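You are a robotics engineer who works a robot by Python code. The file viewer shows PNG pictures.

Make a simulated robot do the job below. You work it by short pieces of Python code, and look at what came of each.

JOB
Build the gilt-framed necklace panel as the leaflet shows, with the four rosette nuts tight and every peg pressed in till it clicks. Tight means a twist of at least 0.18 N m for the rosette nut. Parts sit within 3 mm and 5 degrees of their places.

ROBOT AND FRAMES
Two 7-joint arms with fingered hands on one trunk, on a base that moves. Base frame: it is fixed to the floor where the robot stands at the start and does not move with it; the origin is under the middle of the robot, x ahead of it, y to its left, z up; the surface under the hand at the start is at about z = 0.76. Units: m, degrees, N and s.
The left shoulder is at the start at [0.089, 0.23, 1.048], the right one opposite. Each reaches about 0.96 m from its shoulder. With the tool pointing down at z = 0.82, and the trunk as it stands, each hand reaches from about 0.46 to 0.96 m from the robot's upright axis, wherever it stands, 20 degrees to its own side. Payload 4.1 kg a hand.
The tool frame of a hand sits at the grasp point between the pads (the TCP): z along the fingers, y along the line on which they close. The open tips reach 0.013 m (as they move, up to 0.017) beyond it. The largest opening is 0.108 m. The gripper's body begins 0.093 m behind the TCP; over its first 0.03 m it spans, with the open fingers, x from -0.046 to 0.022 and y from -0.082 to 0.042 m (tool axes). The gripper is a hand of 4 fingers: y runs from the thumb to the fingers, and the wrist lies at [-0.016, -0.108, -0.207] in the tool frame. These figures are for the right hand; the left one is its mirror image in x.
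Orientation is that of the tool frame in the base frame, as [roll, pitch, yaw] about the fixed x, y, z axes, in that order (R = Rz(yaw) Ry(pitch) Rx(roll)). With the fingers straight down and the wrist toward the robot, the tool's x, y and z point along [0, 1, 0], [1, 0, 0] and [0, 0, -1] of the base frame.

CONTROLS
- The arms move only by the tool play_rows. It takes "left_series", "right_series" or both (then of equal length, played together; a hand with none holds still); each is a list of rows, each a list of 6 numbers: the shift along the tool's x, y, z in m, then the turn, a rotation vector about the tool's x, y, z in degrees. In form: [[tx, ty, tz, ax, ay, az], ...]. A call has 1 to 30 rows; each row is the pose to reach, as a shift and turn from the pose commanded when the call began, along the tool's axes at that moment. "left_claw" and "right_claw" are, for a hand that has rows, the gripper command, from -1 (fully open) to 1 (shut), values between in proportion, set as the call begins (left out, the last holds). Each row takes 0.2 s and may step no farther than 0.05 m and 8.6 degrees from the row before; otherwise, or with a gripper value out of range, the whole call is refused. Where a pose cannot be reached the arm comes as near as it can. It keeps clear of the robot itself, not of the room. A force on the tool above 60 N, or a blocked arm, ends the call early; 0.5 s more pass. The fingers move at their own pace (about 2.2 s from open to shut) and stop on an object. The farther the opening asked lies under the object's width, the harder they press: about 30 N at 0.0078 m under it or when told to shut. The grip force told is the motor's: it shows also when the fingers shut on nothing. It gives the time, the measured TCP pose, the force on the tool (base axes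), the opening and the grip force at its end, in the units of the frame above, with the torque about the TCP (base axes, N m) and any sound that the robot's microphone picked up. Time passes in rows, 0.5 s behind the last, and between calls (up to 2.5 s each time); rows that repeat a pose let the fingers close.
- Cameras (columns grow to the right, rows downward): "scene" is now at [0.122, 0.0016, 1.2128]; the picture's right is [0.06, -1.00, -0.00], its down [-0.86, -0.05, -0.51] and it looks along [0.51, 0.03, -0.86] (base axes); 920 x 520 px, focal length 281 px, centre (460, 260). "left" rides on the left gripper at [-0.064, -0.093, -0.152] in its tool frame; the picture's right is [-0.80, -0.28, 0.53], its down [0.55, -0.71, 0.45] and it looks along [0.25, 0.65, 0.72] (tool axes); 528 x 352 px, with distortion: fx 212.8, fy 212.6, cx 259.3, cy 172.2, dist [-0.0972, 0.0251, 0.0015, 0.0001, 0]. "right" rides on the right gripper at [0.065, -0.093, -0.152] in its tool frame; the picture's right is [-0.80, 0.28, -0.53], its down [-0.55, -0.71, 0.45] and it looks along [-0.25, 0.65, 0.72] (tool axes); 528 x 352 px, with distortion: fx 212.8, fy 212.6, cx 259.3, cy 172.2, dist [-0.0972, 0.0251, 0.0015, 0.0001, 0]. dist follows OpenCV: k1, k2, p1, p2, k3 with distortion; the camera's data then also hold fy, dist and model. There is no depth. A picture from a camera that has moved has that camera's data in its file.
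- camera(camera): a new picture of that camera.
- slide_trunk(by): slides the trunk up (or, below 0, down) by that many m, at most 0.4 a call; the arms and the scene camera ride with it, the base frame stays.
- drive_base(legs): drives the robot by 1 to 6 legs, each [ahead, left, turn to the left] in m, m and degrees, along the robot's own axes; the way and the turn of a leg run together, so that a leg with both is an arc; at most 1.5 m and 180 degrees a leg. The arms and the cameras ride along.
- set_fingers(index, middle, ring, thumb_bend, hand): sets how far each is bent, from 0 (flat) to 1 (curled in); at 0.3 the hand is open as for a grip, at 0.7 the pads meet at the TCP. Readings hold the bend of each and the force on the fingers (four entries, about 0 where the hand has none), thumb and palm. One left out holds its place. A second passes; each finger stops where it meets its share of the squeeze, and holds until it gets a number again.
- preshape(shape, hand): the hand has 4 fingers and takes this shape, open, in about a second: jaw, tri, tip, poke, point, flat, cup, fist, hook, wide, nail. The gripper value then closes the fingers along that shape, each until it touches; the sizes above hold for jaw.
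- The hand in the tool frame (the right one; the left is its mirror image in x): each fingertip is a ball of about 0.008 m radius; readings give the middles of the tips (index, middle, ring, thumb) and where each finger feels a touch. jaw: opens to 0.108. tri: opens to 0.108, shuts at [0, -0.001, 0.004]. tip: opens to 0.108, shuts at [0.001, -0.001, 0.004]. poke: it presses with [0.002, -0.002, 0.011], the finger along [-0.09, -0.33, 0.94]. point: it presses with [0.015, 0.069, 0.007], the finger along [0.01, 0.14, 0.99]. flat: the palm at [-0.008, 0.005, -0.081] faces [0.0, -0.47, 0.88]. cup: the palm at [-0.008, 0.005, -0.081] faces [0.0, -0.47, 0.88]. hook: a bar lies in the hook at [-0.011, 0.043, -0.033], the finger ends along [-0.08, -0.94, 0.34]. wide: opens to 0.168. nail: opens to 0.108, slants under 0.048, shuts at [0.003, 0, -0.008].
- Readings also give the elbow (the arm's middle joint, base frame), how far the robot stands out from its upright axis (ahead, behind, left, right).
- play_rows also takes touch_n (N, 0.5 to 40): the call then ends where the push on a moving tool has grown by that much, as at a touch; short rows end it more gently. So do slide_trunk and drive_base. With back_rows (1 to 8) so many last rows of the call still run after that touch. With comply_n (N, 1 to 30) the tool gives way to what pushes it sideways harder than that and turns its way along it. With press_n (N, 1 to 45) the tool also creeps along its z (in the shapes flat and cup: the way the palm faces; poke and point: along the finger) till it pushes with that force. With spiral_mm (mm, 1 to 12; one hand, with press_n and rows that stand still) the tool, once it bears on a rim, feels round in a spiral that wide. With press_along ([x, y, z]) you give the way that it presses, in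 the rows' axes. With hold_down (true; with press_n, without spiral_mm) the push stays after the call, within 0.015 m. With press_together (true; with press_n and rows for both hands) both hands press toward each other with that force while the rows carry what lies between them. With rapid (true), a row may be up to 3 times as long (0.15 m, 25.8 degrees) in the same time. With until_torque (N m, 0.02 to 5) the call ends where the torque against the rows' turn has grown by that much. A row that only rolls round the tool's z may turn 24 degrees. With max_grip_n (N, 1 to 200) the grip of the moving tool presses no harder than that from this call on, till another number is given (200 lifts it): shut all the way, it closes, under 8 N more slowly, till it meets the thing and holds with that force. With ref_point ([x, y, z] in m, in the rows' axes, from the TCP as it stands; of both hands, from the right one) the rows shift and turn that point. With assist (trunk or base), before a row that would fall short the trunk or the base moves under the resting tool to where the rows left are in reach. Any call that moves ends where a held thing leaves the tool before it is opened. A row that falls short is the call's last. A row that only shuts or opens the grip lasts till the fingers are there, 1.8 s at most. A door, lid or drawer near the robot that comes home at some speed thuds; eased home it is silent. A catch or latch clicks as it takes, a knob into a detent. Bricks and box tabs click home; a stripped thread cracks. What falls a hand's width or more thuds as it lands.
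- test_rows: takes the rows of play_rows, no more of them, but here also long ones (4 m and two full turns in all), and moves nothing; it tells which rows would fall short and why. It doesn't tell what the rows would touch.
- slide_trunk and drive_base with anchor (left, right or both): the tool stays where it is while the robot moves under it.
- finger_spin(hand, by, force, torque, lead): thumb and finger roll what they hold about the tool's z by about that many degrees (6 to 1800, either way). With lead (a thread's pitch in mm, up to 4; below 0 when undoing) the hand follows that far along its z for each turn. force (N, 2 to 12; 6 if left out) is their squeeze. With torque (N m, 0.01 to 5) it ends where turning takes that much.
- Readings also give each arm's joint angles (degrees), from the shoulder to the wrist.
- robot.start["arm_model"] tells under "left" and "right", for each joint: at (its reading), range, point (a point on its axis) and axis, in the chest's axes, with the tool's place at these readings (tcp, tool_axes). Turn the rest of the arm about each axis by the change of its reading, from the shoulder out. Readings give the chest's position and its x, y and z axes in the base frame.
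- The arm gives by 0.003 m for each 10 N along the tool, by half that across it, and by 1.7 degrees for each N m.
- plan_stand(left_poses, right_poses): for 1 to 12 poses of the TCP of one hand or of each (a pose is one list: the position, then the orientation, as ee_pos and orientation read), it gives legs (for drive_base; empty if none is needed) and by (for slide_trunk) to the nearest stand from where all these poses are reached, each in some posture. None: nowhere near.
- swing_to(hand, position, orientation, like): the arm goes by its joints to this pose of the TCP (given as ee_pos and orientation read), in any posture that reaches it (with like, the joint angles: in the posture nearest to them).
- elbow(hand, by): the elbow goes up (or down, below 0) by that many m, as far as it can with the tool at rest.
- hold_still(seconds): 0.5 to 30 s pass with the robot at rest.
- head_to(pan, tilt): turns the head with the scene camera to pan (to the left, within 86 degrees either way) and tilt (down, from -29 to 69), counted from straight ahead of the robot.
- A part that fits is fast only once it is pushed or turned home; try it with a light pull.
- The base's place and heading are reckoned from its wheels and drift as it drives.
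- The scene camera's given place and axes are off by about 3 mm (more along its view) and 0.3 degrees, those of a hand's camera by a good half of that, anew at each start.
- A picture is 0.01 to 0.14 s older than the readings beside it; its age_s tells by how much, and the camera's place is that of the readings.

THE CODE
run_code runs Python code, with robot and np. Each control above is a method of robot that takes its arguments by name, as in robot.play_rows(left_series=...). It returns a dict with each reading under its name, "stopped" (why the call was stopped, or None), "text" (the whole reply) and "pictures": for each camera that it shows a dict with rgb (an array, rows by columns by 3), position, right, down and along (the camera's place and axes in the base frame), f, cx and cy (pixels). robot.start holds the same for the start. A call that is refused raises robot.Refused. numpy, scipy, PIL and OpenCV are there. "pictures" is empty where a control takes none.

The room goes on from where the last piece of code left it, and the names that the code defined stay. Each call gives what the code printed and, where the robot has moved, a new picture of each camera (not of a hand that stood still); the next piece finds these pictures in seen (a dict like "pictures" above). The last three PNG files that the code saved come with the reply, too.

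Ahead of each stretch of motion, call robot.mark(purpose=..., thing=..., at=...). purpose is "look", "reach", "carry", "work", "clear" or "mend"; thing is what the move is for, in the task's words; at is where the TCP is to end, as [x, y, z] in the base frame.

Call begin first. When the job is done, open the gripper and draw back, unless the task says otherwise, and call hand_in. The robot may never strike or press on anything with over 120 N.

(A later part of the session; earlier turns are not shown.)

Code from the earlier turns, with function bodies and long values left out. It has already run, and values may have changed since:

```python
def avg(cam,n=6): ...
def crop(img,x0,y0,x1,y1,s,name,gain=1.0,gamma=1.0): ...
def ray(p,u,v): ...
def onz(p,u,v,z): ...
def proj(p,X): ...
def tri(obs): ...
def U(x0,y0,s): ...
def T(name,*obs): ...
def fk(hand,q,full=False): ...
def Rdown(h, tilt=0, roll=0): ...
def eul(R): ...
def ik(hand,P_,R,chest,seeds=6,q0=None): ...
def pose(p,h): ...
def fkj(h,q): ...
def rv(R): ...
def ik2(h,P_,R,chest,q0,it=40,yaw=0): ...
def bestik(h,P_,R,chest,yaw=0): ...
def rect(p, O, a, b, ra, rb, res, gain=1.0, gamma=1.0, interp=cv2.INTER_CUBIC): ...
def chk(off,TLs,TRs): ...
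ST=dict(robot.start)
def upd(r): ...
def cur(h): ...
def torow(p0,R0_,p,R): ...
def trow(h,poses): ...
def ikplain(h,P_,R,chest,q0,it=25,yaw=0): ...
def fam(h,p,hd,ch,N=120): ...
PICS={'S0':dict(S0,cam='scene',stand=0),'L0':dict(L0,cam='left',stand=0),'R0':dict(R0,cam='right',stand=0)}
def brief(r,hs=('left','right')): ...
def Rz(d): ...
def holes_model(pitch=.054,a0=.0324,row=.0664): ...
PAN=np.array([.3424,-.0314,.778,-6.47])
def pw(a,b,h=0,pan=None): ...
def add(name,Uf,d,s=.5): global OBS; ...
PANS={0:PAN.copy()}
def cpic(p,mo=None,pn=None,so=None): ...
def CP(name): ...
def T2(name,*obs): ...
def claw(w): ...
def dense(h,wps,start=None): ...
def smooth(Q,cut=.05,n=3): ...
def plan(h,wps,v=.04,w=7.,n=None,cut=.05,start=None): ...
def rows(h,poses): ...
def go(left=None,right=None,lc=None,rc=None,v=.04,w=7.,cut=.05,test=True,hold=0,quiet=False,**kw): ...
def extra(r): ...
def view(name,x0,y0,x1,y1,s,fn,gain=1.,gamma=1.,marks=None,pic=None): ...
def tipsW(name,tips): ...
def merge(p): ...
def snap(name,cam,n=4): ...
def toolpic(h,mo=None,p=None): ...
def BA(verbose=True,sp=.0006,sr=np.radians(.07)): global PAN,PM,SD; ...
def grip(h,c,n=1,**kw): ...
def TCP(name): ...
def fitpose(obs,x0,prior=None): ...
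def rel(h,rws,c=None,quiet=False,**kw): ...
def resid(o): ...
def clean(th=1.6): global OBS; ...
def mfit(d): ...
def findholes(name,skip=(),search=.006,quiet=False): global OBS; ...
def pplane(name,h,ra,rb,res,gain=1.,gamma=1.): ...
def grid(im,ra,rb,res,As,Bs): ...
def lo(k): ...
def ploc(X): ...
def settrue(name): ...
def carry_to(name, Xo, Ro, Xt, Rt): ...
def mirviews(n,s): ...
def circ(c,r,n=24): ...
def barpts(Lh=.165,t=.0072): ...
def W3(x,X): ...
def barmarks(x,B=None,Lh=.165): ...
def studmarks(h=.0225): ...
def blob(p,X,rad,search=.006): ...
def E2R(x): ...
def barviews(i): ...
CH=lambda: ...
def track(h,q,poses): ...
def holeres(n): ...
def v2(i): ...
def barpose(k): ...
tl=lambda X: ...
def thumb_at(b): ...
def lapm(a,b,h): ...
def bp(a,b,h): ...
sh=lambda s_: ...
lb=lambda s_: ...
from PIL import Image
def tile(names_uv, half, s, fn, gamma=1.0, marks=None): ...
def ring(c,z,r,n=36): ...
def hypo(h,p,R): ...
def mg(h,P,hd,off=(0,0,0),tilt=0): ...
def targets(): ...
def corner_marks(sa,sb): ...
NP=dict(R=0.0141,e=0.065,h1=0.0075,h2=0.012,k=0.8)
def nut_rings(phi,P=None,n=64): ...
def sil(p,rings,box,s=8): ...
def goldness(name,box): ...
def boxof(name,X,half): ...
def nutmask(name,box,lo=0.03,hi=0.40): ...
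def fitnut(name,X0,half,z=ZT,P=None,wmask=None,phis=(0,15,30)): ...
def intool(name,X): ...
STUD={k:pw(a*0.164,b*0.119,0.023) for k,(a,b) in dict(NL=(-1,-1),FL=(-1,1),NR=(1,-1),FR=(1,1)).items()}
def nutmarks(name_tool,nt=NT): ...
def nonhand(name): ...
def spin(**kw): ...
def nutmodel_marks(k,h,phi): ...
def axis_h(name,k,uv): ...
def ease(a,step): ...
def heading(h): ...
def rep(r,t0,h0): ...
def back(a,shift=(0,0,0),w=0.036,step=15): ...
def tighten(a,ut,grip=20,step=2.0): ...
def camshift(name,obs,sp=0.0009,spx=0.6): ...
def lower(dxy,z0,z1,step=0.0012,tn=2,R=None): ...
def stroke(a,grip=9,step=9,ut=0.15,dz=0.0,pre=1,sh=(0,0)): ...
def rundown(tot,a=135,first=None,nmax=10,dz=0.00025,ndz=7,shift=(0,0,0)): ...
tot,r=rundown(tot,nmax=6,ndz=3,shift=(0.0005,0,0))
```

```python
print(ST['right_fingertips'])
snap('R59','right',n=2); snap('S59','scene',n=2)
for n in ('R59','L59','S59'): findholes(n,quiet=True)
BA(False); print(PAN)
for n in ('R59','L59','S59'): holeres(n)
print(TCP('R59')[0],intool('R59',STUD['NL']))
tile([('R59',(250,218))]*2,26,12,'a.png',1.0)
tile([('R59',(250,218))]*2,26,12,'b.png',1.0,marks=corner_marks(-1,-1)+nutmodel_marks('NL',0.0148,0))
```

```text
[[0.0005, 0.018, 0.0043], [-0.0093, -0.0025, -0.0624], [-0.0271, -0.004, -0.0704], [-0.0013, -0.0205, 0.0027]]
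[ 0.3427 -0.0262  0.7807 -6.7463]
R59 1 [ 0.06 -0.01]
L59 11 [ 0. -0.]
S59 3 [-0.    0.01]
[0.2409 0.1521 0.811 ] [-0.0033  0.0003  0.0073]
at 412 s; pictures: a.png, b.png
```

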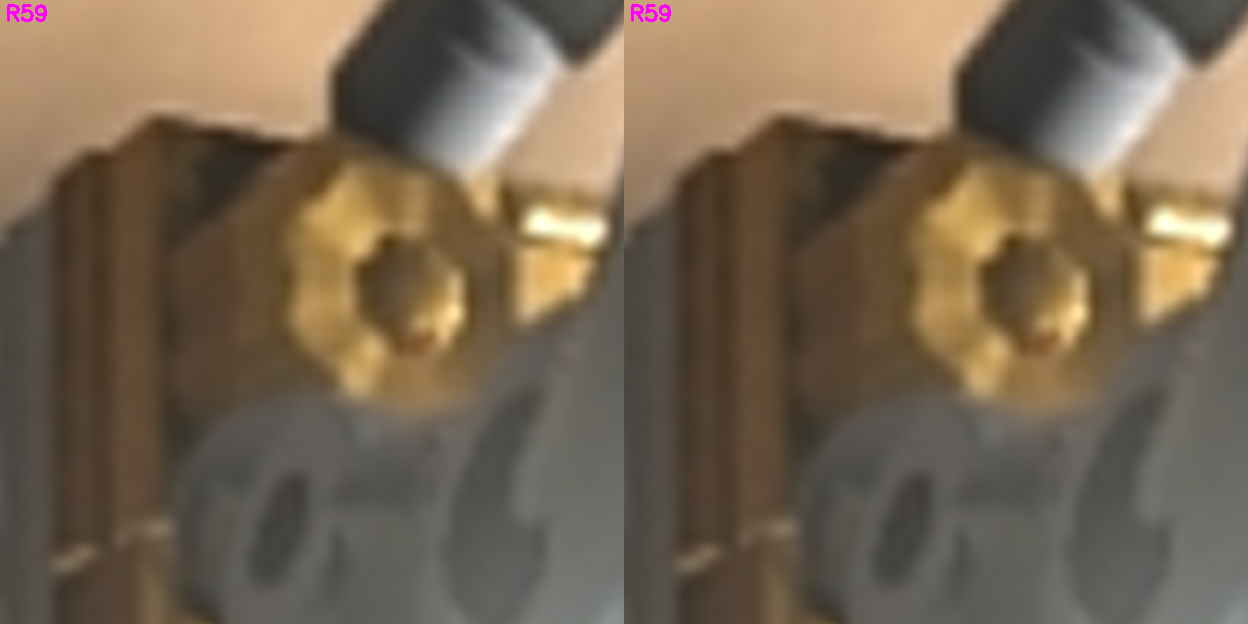

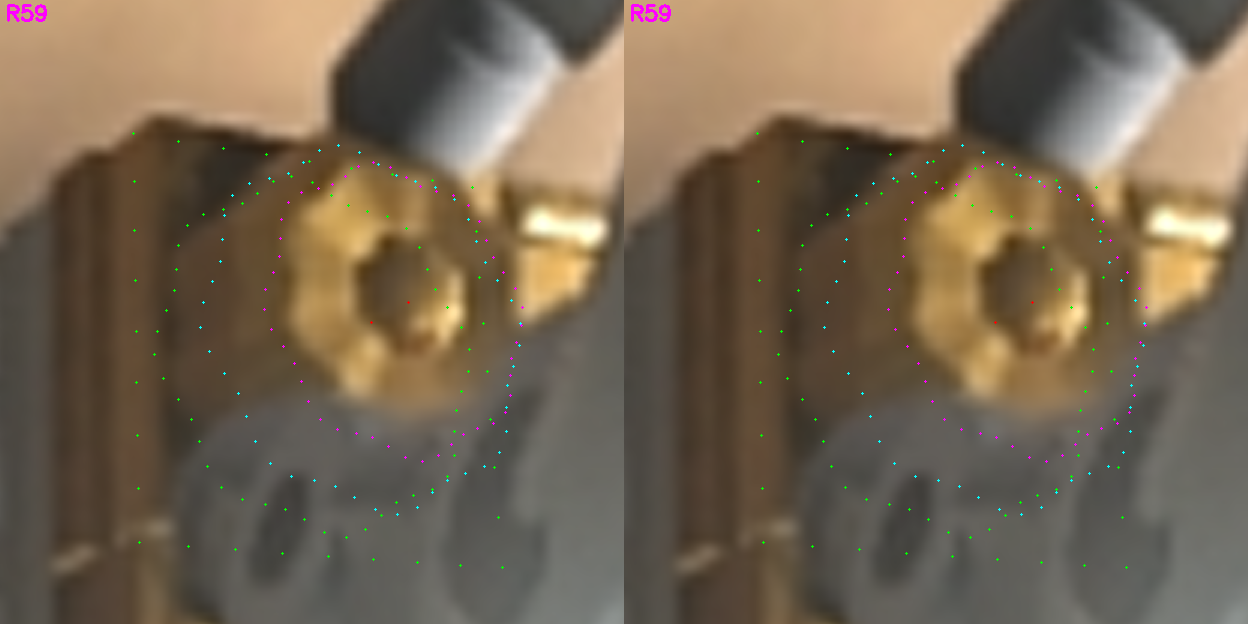

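```python
c=np.ravel(proj(CP('L54'),STUD['NL']))+[3,12]
tile([('L58',c),('L59',c)],27,13,'a.png',0.7)
mk=corner_marks(-1,-1)+[([pw(-0.180,b,h) for b in np.linspace(-0.135,-0.09,10) for h in (0,0.0074)],(255,0,0))]
tile([('L58',c),('L59',c)],27,13,'b.png',0.7,marks=mk)
d=np.abs(np.asarray(PICS['L59']['rgb'],float)-np.asarray(PICS['L58']['rgb'],float)).sum(2)
Image.fromarray(np.clip(d[0:170,220:460]*3,0,255).astype(np.uint8)).resize((1200,850)).save('c.png')
```

```text
at 412 s; pictures: a.png, b.png, c.png
```

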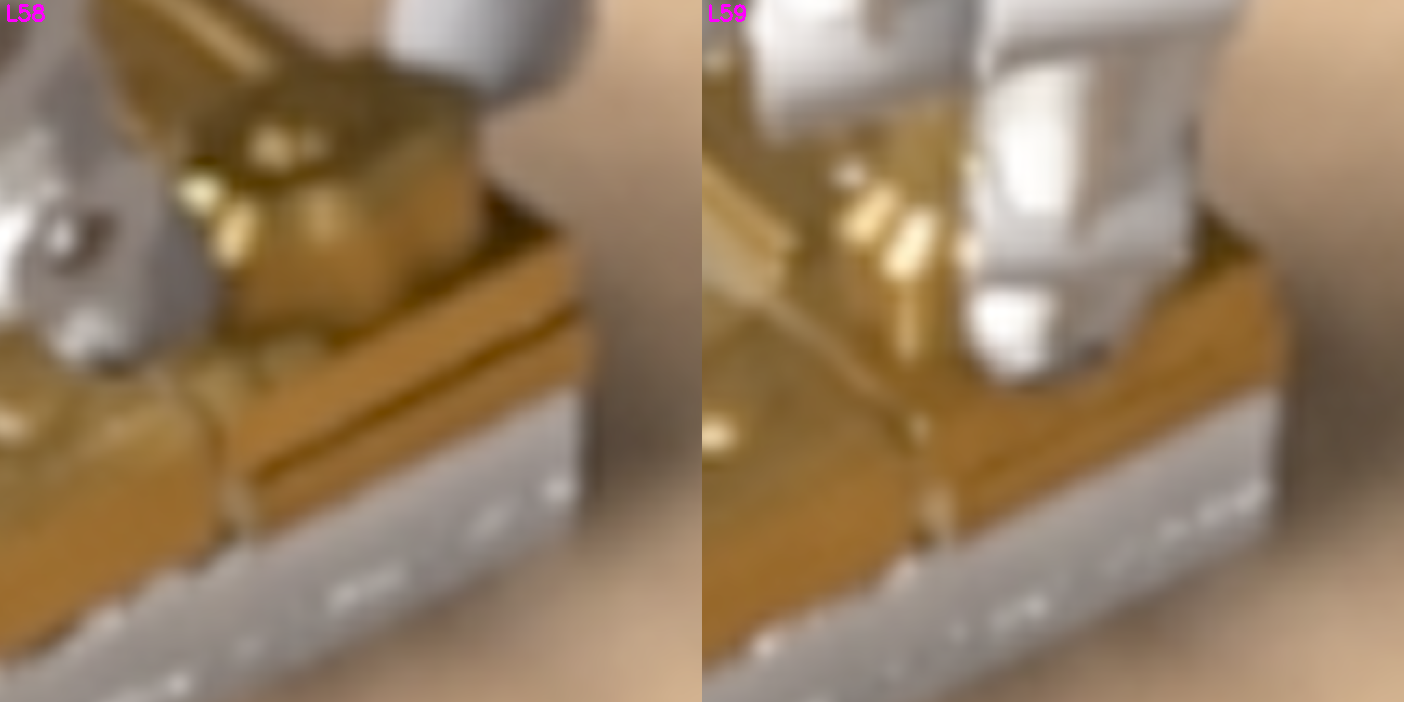

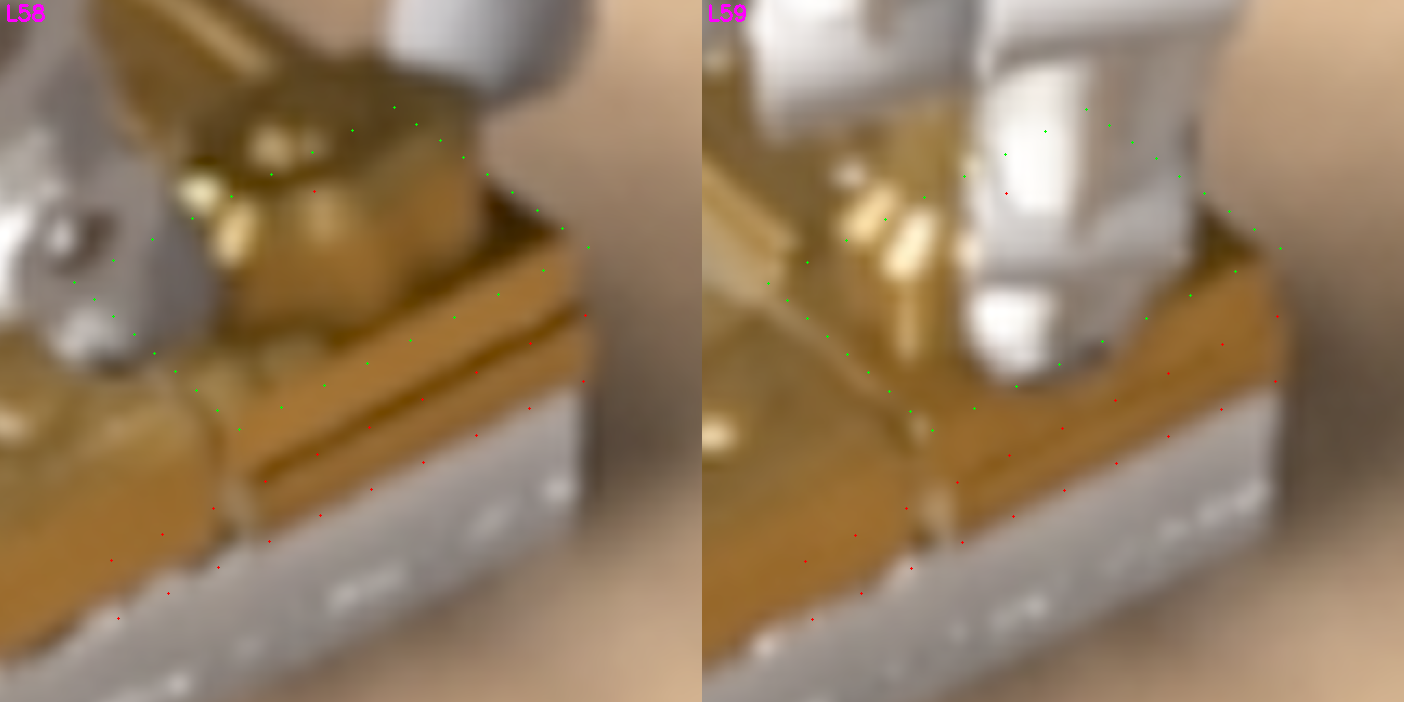

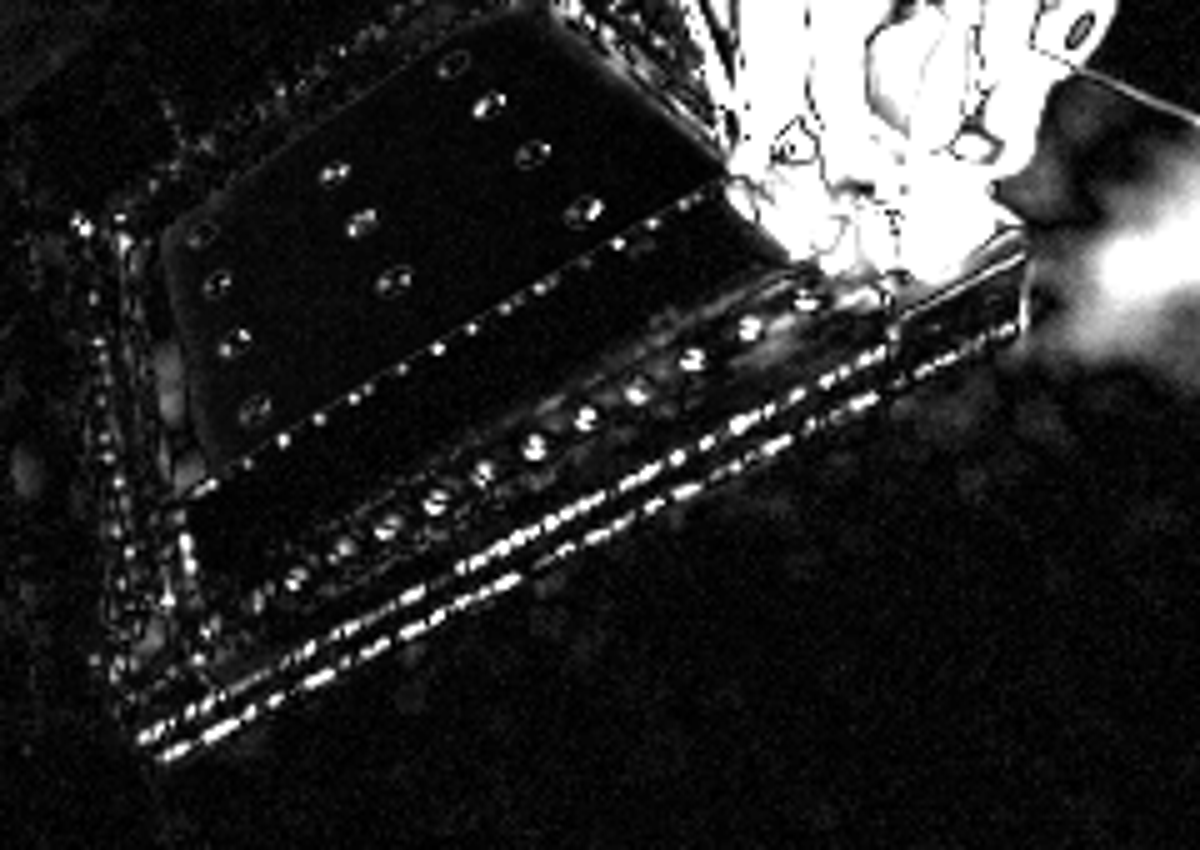

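```python
r=back(8,shift=(-0.0030,0,0.0006),w=0.033)
r=tighten(66,0.22,grip=20,step=3.0)
snap('R60','right',n=2)
tile([('R59',(250,218)),('R60',(250,218))],26,12,'a.png',1.0)
```

```text
dt 2.7 hd 59.4->67.7 p [0.2474, 0.1497, 0.8098] o [-179.9, -0.3] F [-0.1, 0.1, -0.3] T [-0.01, 0.05, -0.01] w 0.0314 [0.1, 0.0, 0.0, 0.1, 0.0, 0.1] q [81.0, 20.0, -128.0, 123.0, -4.0, -49.0, 102.0]
   touch None | None []
dt 3.5 hd 67.7->43.5 p [0.2536, 0.1424, 0.8085] o [179.9, 0.4] F [5.8, -8.9, 0.9] T [0.01, -0.03, 0.0] w 0.017 [15.2, 0.0, 0.1, 0.1, 15.7, 0.1] q [75.0, 18.0, -124.0, 126.0, 4.0, -72.0, 113.0]
   touch [[0.0042, 0.01, 0.0041], None, None, [0.0031, -0.0135, 0.0019]] | stopped in row 11 (right hand): the torque grew by the amount asked; the commanded pose is now the measured one []
   tips [0.0011, 0.0117, 0.0041] [0.0001, -0.0176, 0.0021]
at 419 s; pictures: scene, right, a.png
```

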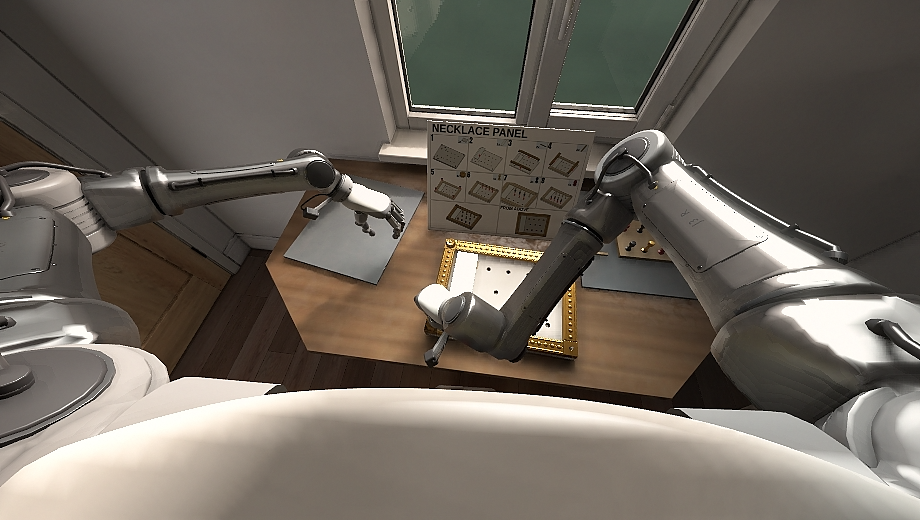

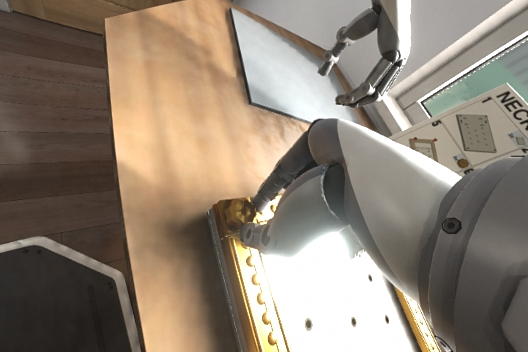

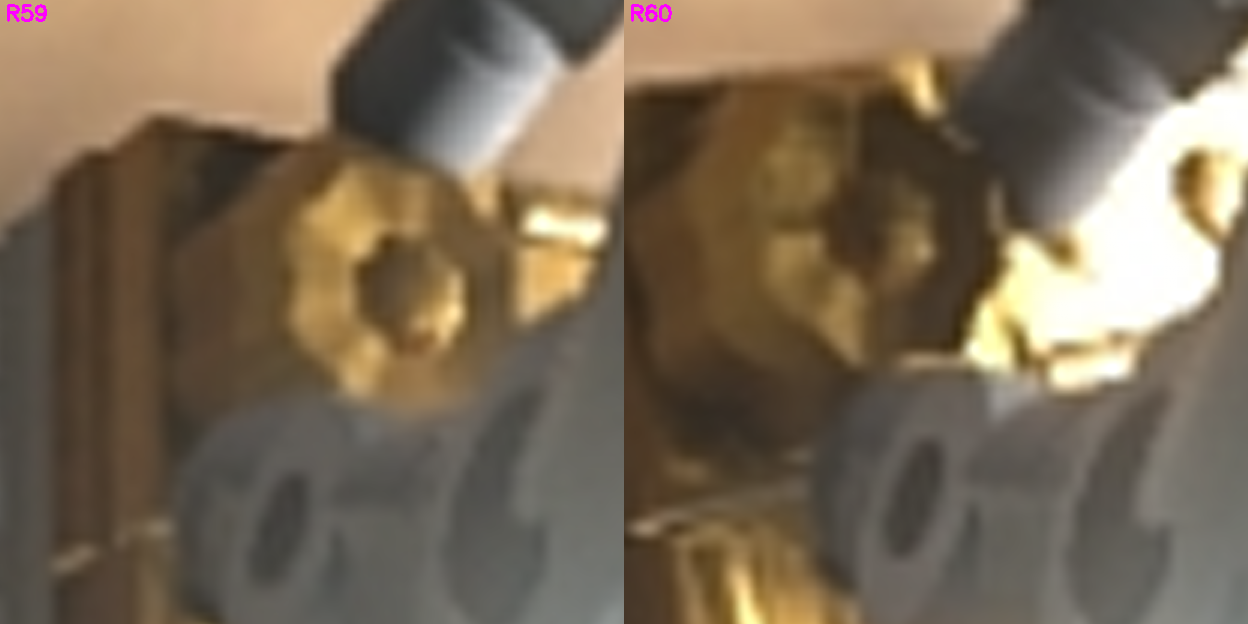

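```python
robot.mark(purpose="mend", thing="centre the pinch on the second rosette nut", at=[0.2438,0.1507,0.8098])
r=rel('right',[[0]*6],c=claw(0.040))
snap('R61','right',n=3); snap('L61','left',n=2); snap('S61','scene',n=2)
for n in ('R61','L61','S61'): findholes(n,quiet=True)
BA(False); print(PAN)
for n in ('R61','L61','S61'): holeres(n)
print(TCP('R61')[0],intool('R61',STUD['NL']))
tile([('R61',(246,218))]*1+[('L61',c)],28,12,'a.png',0.8,marks=corner_marks(-1,-1)+nutmodel_marks('NL',0.0148,0)[3:])
```

```text
t=420.6 stopped=None
 right: p=[0.2538, 0.1423, 0.8089] o=[-179.8, 0.5, 133.5] F=[-0.4, 0.3, 0.7] T=[0.03, -0.02, -0.03] w=0.0398 g=0.0 q=[74.9, 17.8, -124.2, 126.0, 3.7, -72.2, 112.8]
  >> right joints allow a turn about the tool's z of: [70.0, -210.0]
  tips [[-0.0006, 0.0279, 0.0038], [-0.0105, -0.0052, -0.0507], [-0.0268, -0.0078, -0.0595], [-0.0026, -0.0286, 0.0026]] [0.6, 0.0, 0.1, 0.1, 0.2, 0.0]
[ 0.3427 -0.0262  0.7805 -6.7212]
R61 4 [0.05 0.03]
L61 11 [-0.02 -0.01]
S61 4 [ 0.06 -0.03]
[0.2546 0.1416 0.8106] [ 0.014  -0.0016  0.0069]
at 421 s; pictures: scene, right, a.png
```

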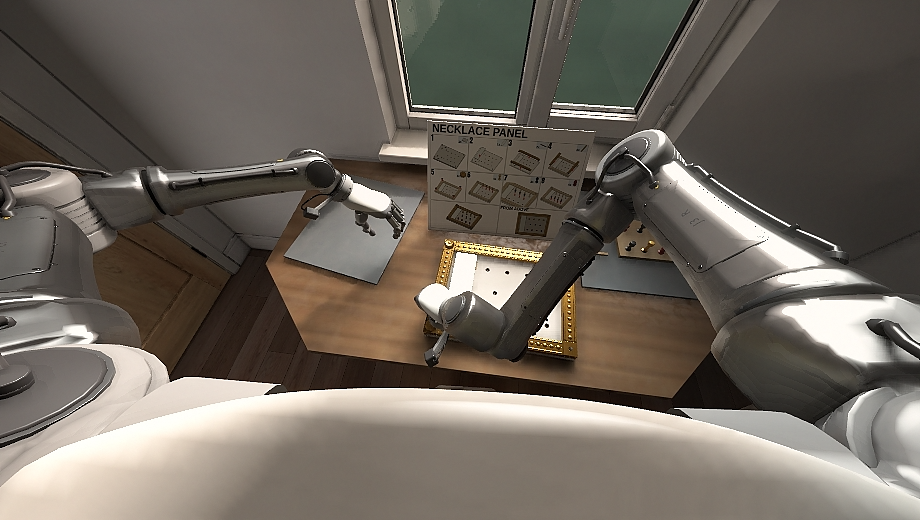

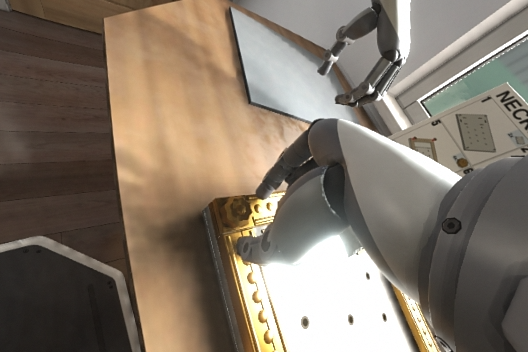

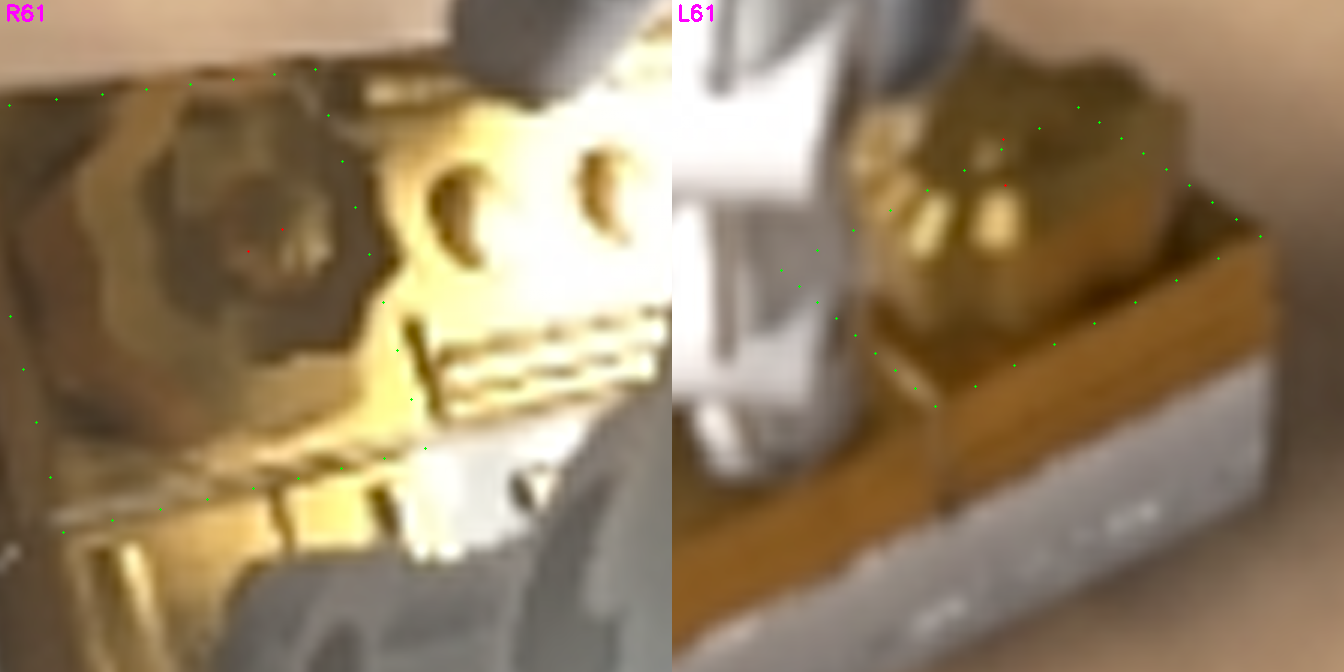

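```python
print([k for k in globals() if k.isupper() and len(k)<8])
EPOCH=1
for n in ('R60','R61','L61','S61'): PICS[n]['epoch']=1
try:
    BA(False)
except Exception as e:
    import traceback; traceback.print_exc()
print(PAN)
for n in ('R61','L61','S61'): holeres(n)
```

```text
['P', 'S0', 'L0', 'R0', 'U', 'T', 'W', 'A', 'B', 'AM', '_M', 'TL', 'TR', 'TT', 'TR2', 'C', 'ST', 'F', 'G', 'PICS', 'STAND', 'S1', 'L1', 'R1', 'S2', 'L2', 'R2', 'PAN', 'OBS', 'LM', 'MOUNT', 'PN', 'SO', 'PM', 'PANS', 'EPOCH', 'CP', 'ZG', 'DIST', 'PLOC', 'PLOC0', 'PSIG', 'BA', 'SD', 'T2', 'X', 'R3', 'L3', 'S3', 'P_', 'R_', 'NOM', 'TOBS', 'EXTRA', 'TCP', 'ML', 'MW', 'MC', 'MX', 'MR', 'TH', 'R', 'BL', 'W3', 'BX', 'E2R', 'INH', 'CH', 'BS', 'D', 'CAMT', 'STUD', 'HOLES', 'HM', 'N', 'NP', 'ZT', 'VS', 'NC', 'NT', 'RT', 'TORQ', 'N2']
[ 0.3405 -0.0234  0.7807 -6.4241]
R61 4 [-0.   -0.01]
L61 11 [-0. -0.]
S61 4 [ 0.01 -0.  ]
at 421 s; pictures: none, as the robot has not moved
```

```python
for n in ('R61','L61','S61'): findholes(n,quiet=True)
BA(False); print(PAN,PANS)
def studs():
    return {k:pw(a*0.164,b*0.119,0.023) for k,(a,b) in dict(NL=(-1,-1),FL=(-1,1),NR=(1,-1),FR=(1,1)).items()}
STUD=studs(); print(STUD)
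print(TCP('R61')[0],intool('R61',STUD['NL']))
NP['k']=0.72
tile([('R61',(240,214))]*1+[('L61',c)],24,14,'a.png',0.8,marks=corner_marks(-1,-1)+nutmodel_marks('NL',0.0148,30))
tile([('R61',(240,214))]*1+[('L61',c)],24,14,'b.png',0.8)
```

```text
[ 0.3405 -0.0234  0.7807 -6.4243] {0: array([ 0.3427, -0.0262,  0.7807, -6.7456]), 1: array([ 0.3405, -0.0234,  0.7807, -6.4243])}
{'NL': array([0.2406, 0.1529, 0.8037]), 'FL': array([0.4771, 0.1263, 0.8037]), 'NR': array([ 0.2039, -0.173 ,  0.8037]), 'FR': array([ 0.4404, -0.1996,  0.8037])}
[0.2533 0.1435 0.8098] [ 0.0157 -0.0028  0.0059]
at 421 s; pictures: a.png, b.png
```

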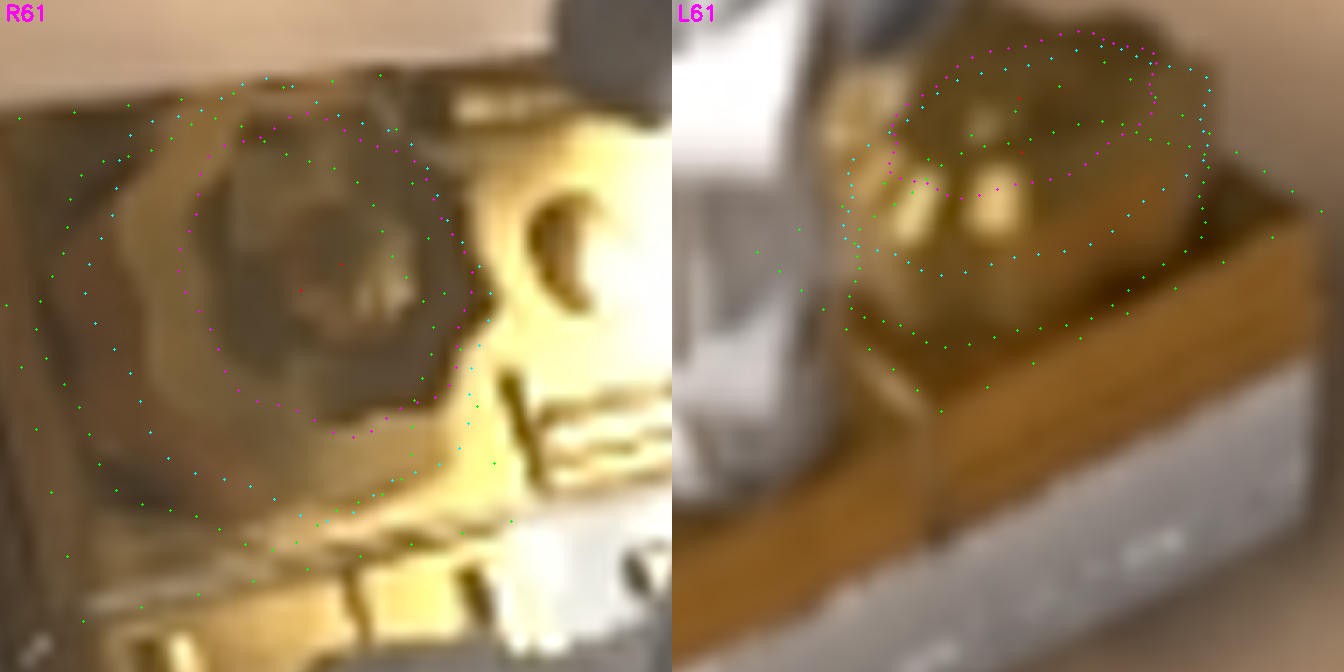

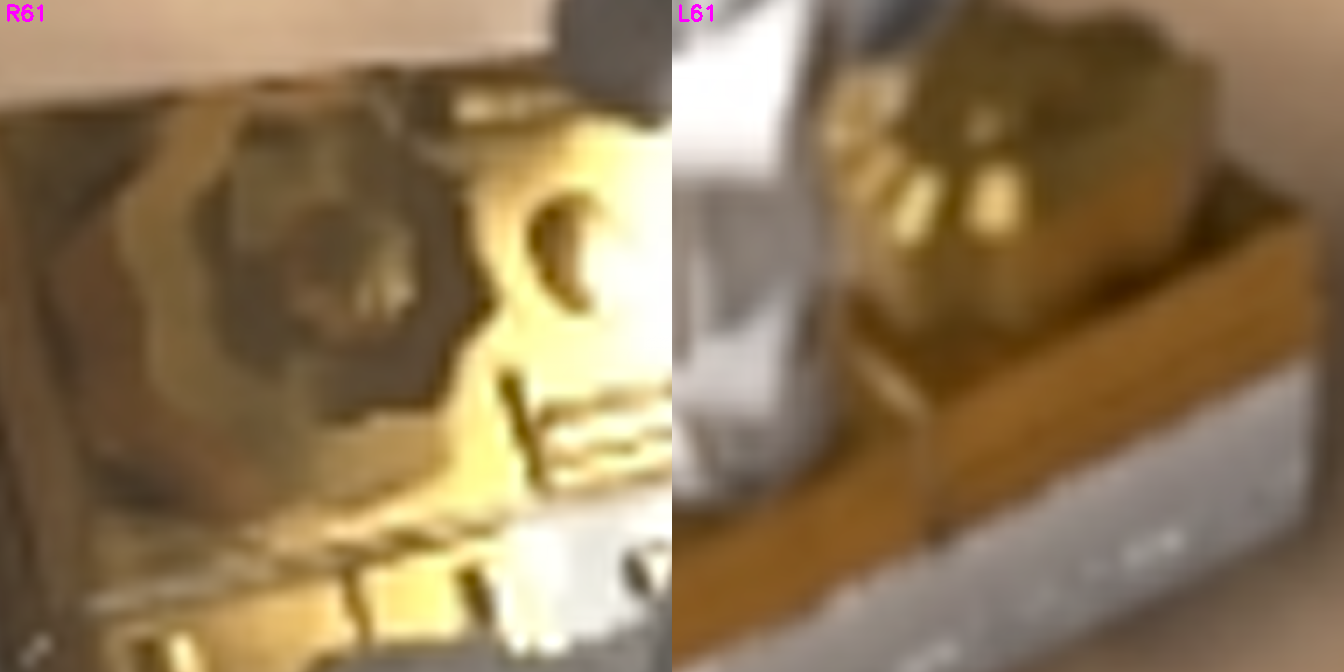

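```python
cF=np.ravel(proj(CP('L61'),STUD['FL']))
tile([('L61',cF),('L61',np.ravel(proj(CP('L61'),STUD['NL'])))],22,15,'a.png',0.7,marks=nutmodel_marks('NL',0.0148,30)+nutmodel_marks('FL',0.0148,30)+corner_marks(-1,1))
tile([('L61',cF),('L61',np.ravel(proj(CP('L61'),STUD['NL'])))],22,15,'b.png',0.7)
```

```text
at 421 s; pictures: a.png, b.png
```

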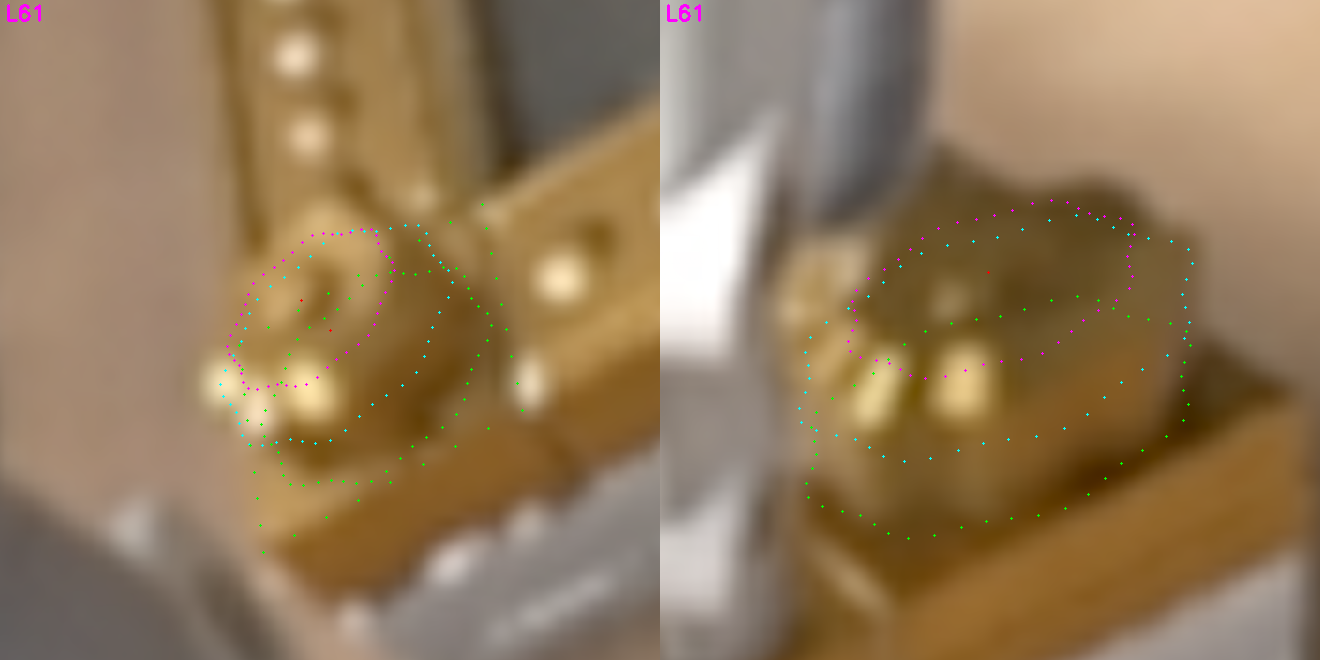

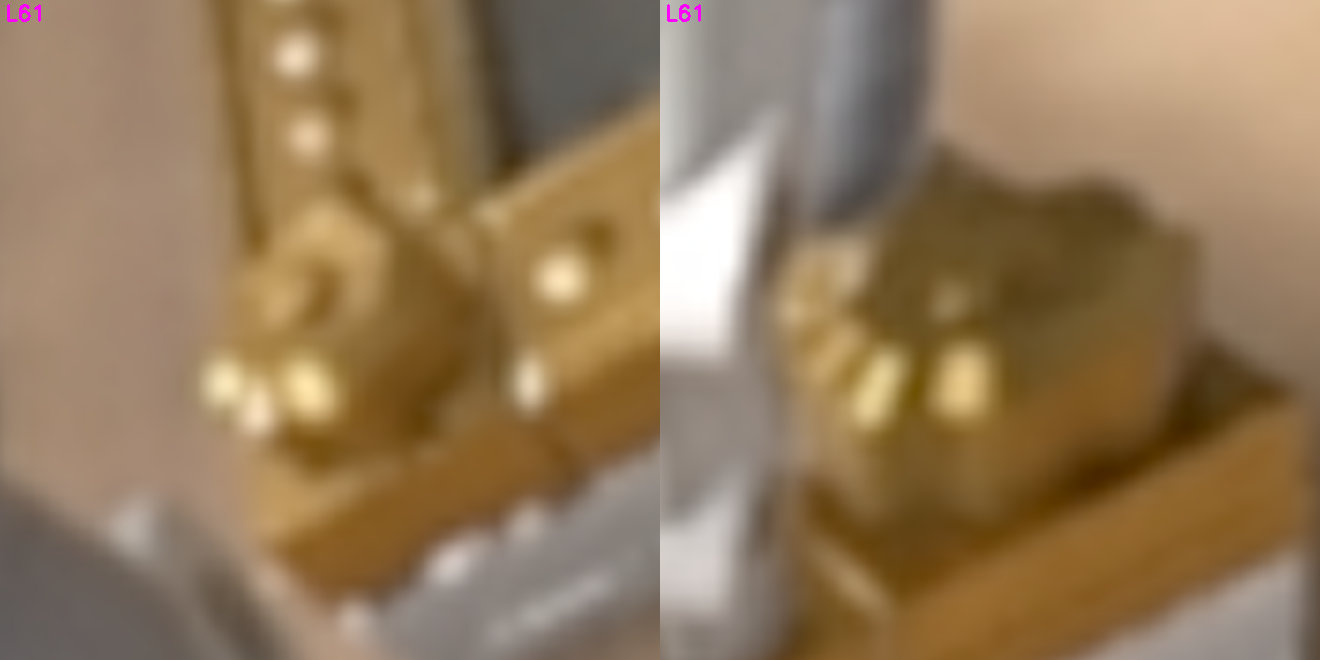

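```python
def lobes(name,k,pts,h=0.0275):
    out=[]
    for uv in pts:
        X=onz(CP(name),uv[0],uv[1],PAN[2]+h)-STUD[k]
        out.append((round(float(np.degrees(np.arctan2(X[1],X[0]))%45),1),round(float(np.hypot(*X[:2]))*1000,1)))
    return out
t=lambda x,y:(240-24+x/14,214-24+y/14)
print(lobes('R61','NL',[t(497,303),t(442,402),t(325,425),t(235,360),t(185,235),t(243,115)]))
print(onz(CP('R61'),*t(345,270),PAN[2]+0.029)-STUD['NL'])
```

```text
[(18.8, 11.7), (20.9, 10.7), (17.3, 10.1), (21.7, 9.7), (18.7, 10.2), (11.8, 11.1)]
[-0.0003 -0.0006  0.006 ]
at 421 s; pictures: none, as the robot has not moved
```

```python
robot.mark(purpose="mend", thing="centre the pinch on the second rosette nut", at=[0.2406,0.1529,0.810])
r=rel('right',[[0.005,-0.002,-0.0002,0,0,0],[0.012,-0.0024,-0.0003,0,0,0],[0.0160,-0.0024,-0.0003,0,0,0]])
snap('R62','right',n=3); findholes('R62',quiet=True); BA(False); holeres('R62')
print(TCP('R62')[0],intool('R62',STUD['NL']))
tile([('R62',(250,218)),('R51',(250,218))],26,12,'a.png',0.8,marks=[([STUD['NL']+[0,0,0.006]],(255,0,0))])
```

```text
t=421.5 stopped=None
 right: p=[0.2375, 0.1566, 0.811] o=[179.9, 0.1, 133.5] F=[-0.9, -0.2, 0.3] T=[-0.03, -0.04, 0.01] w=0.039 g=0.0 q=[73.7, 15.2, -123.5, 126.1, 4.2, -74.9, 112.9]
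  >> right joints allow a turn about the tool's z of: [70.0, -200.0]
  tips [[-0.0006, 0.0279, 0.0038], [-0.0105, -0.0052, -0.0507], [-0.0268, -0.0078, -0.0595], [-0.0025, -0.0278, 0.0038]] [0.0, 0.0, 0.1, 0.0, 0.0, 0.0]
R62 4 [-0.  0.]
[0.2372 0.157  0.8106] [-0.0052 -0.0004  0.0069]
at 422 s; pictures: scene, right, a.png
```

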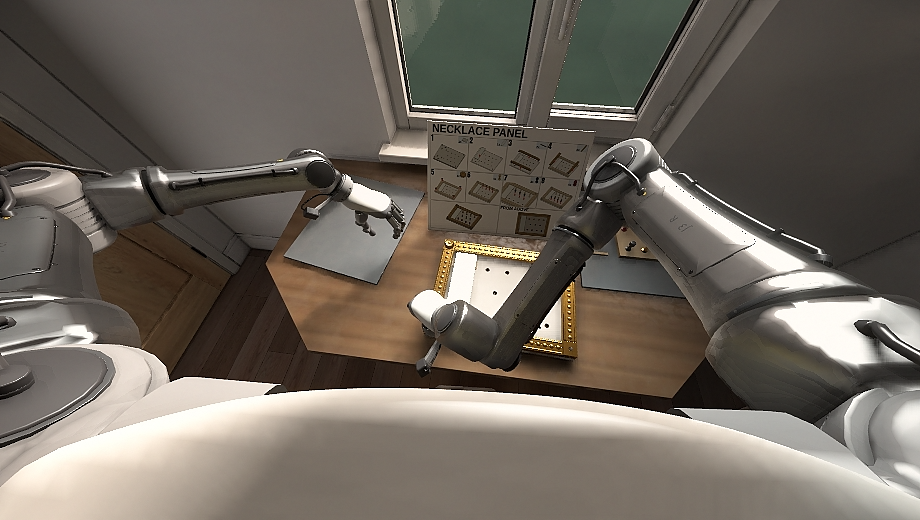

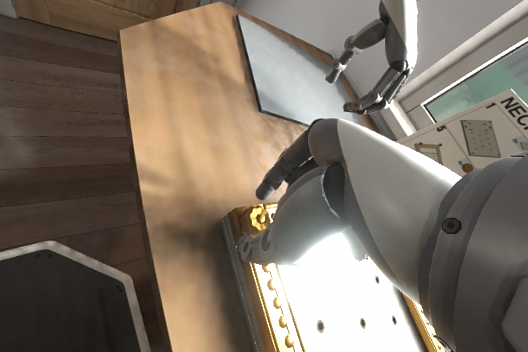

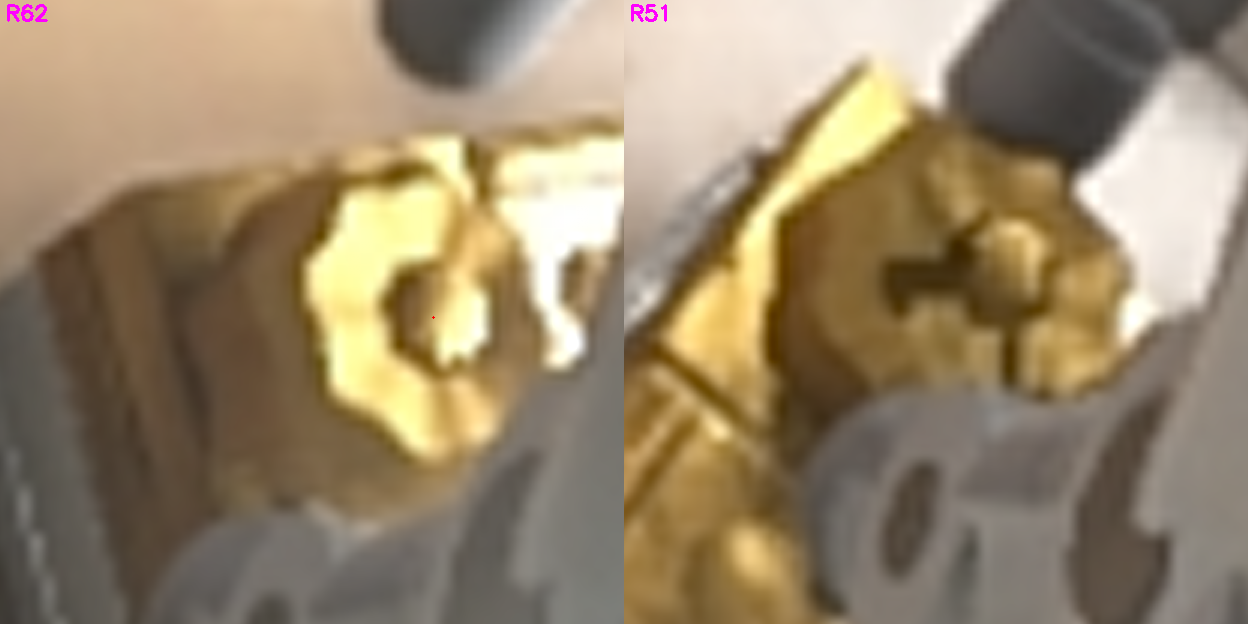

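```python
r=rel('right',[[-0.003,0,0,0,0,0.5],[-0.0048,0,0,0,0,1.0]],quiet=True); rep(r,0,0)
snap('R63','right',n=3); findholes('R63',quiet=True); BA(False); holeres('R63')
d=intool('R63',STUD['NL']); print(TCP('R63')[0],d)
if abs(d[0]+0.0003)<0.0011 and abs(d[1]+0.0005)<0.0015:
    robot.mark(purpose="work", thing="screw the second rosette nut tight", at=[0.2406,0.1529,0.810])
    t0=ST['time_s']
    r=robot.play_rows(right_series=[[0]*6]*2+[[0,0,0,0,0,x] for x in (1.5,3,4.5,6)],right_claw=1.0,max_grip_n=19); upd(r); rep(r,t0,42.5)
snap('R64','right',n=2)
tile([('R63',(250,218)),('R64',(250,218))],26,12,'a.png',0.8)
```

```text
dt 422.3 hd 0.0->42.4 p [0.2405, 0.1525, 0.8089] o [-179.9, -0.1] F [0.4, -0.2, 1.1] T [-0.01, 0.04, 0.02] w 0.039 [0.0, 0.0, 0.0, 0.0, 0.0, 0.0] q [74.0, 16.0, -123.0, 126.0, 4.0, -75.0, 113.0]
   touch None | None []
R63 4 [ 0.03 -0.02]
[0.2409 0.1525 0.8102] [0.0006 0.0001 0.0065]
dt 2.5 hd 42.5->36.2 p [0.2428, 0.1514, 0.8094] o [180.0, 0.4] F [2.3, -6.7, 1.0] T [-0.01, -0.04, -0.06] w 0.0211 [16.3, 0.1, 0.1, 0.0, 18.0, 0.0] q [72.0, 15.0, -122.0, 126.0, 6.0, -81.0, 116.0]
   touch [[0.0072, 0.0122, 0.0053], None, None, [0.0, -0.0138, 0.0038]] | None []
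at 425 s; pictures: scene, right, a.png
```

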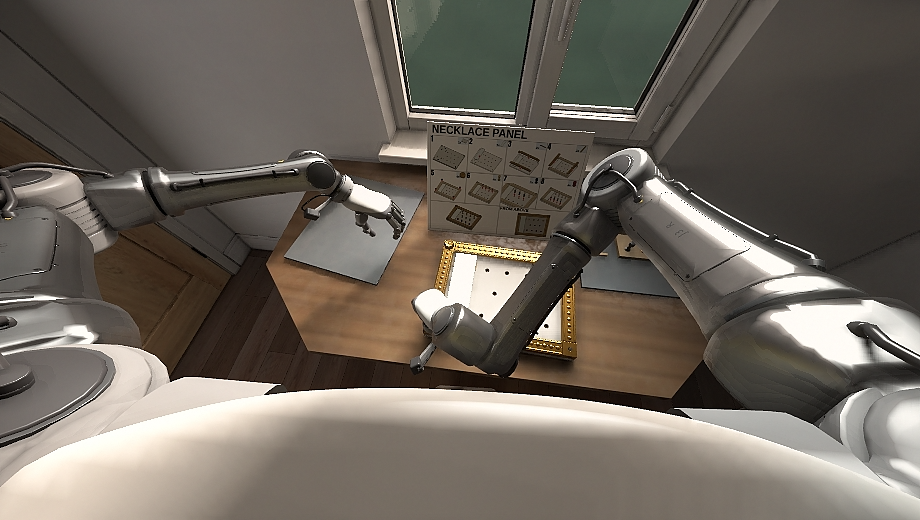

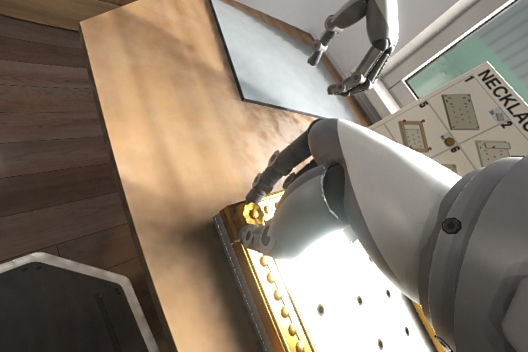

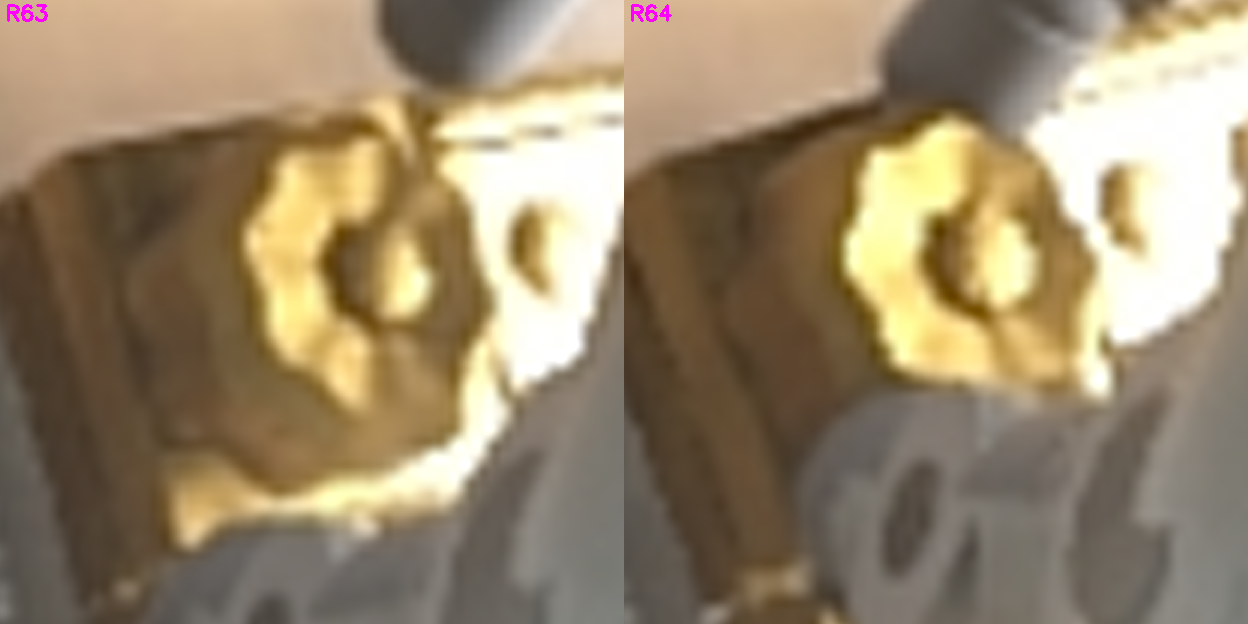

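```python
print({k:ST[k] for k in ST if k.startswith('right_') })
snap('L64','left',n=2); snap('S64','scene',n=2)
c=np.ravel(proj(CP('L61'),STUD['NL']))
tile([('L61',c),('L64',c)],40,8,'a.png',0.8)
view('R64',215,140,325,270,7,'b.png',gamma=0.8)
```

```text
{'right_ee_pos': [0.2428, 0.1514, 0.8094], 'right_orientation': [180.0, 0.4, 126.2], 'right_contact_force': [2.3, -6.7, 1.0], 'right_wrist_torque': [-0.01, -0.04, -0.06], 'right_width': 0.0211, 'right_finger_force': 19.1, 'right_shape': 'tip', 'right_bend': [0.63, 1.0, 1.0, 0.61], 'right_finger forces': [16.3, 0.1, 0.1, 0.0, 18.0, 0.0], 'right_fingertips': [[0.007, 0.0156, 0.005], [-0.0097, -0.0037, -0.0642], [-0.027, -0.0039, -0.0711], [-0.0012, -0.0187, 0.003]], 'right_joint angles': [71.8, 14.7, -122.3, 126.1, 6.3, -80.6, 116.4], 'right_elbow': [0.359, -0.1736, 1.1361], 'right_mean force': [2.81, -2.47, 0.61], 'right_touch': [[0.0072, 0.0122, 0.0053], None, None, [0.0, -0.0138, 0.0038]]}
at 425 s; pictures: a.png, b.png
```

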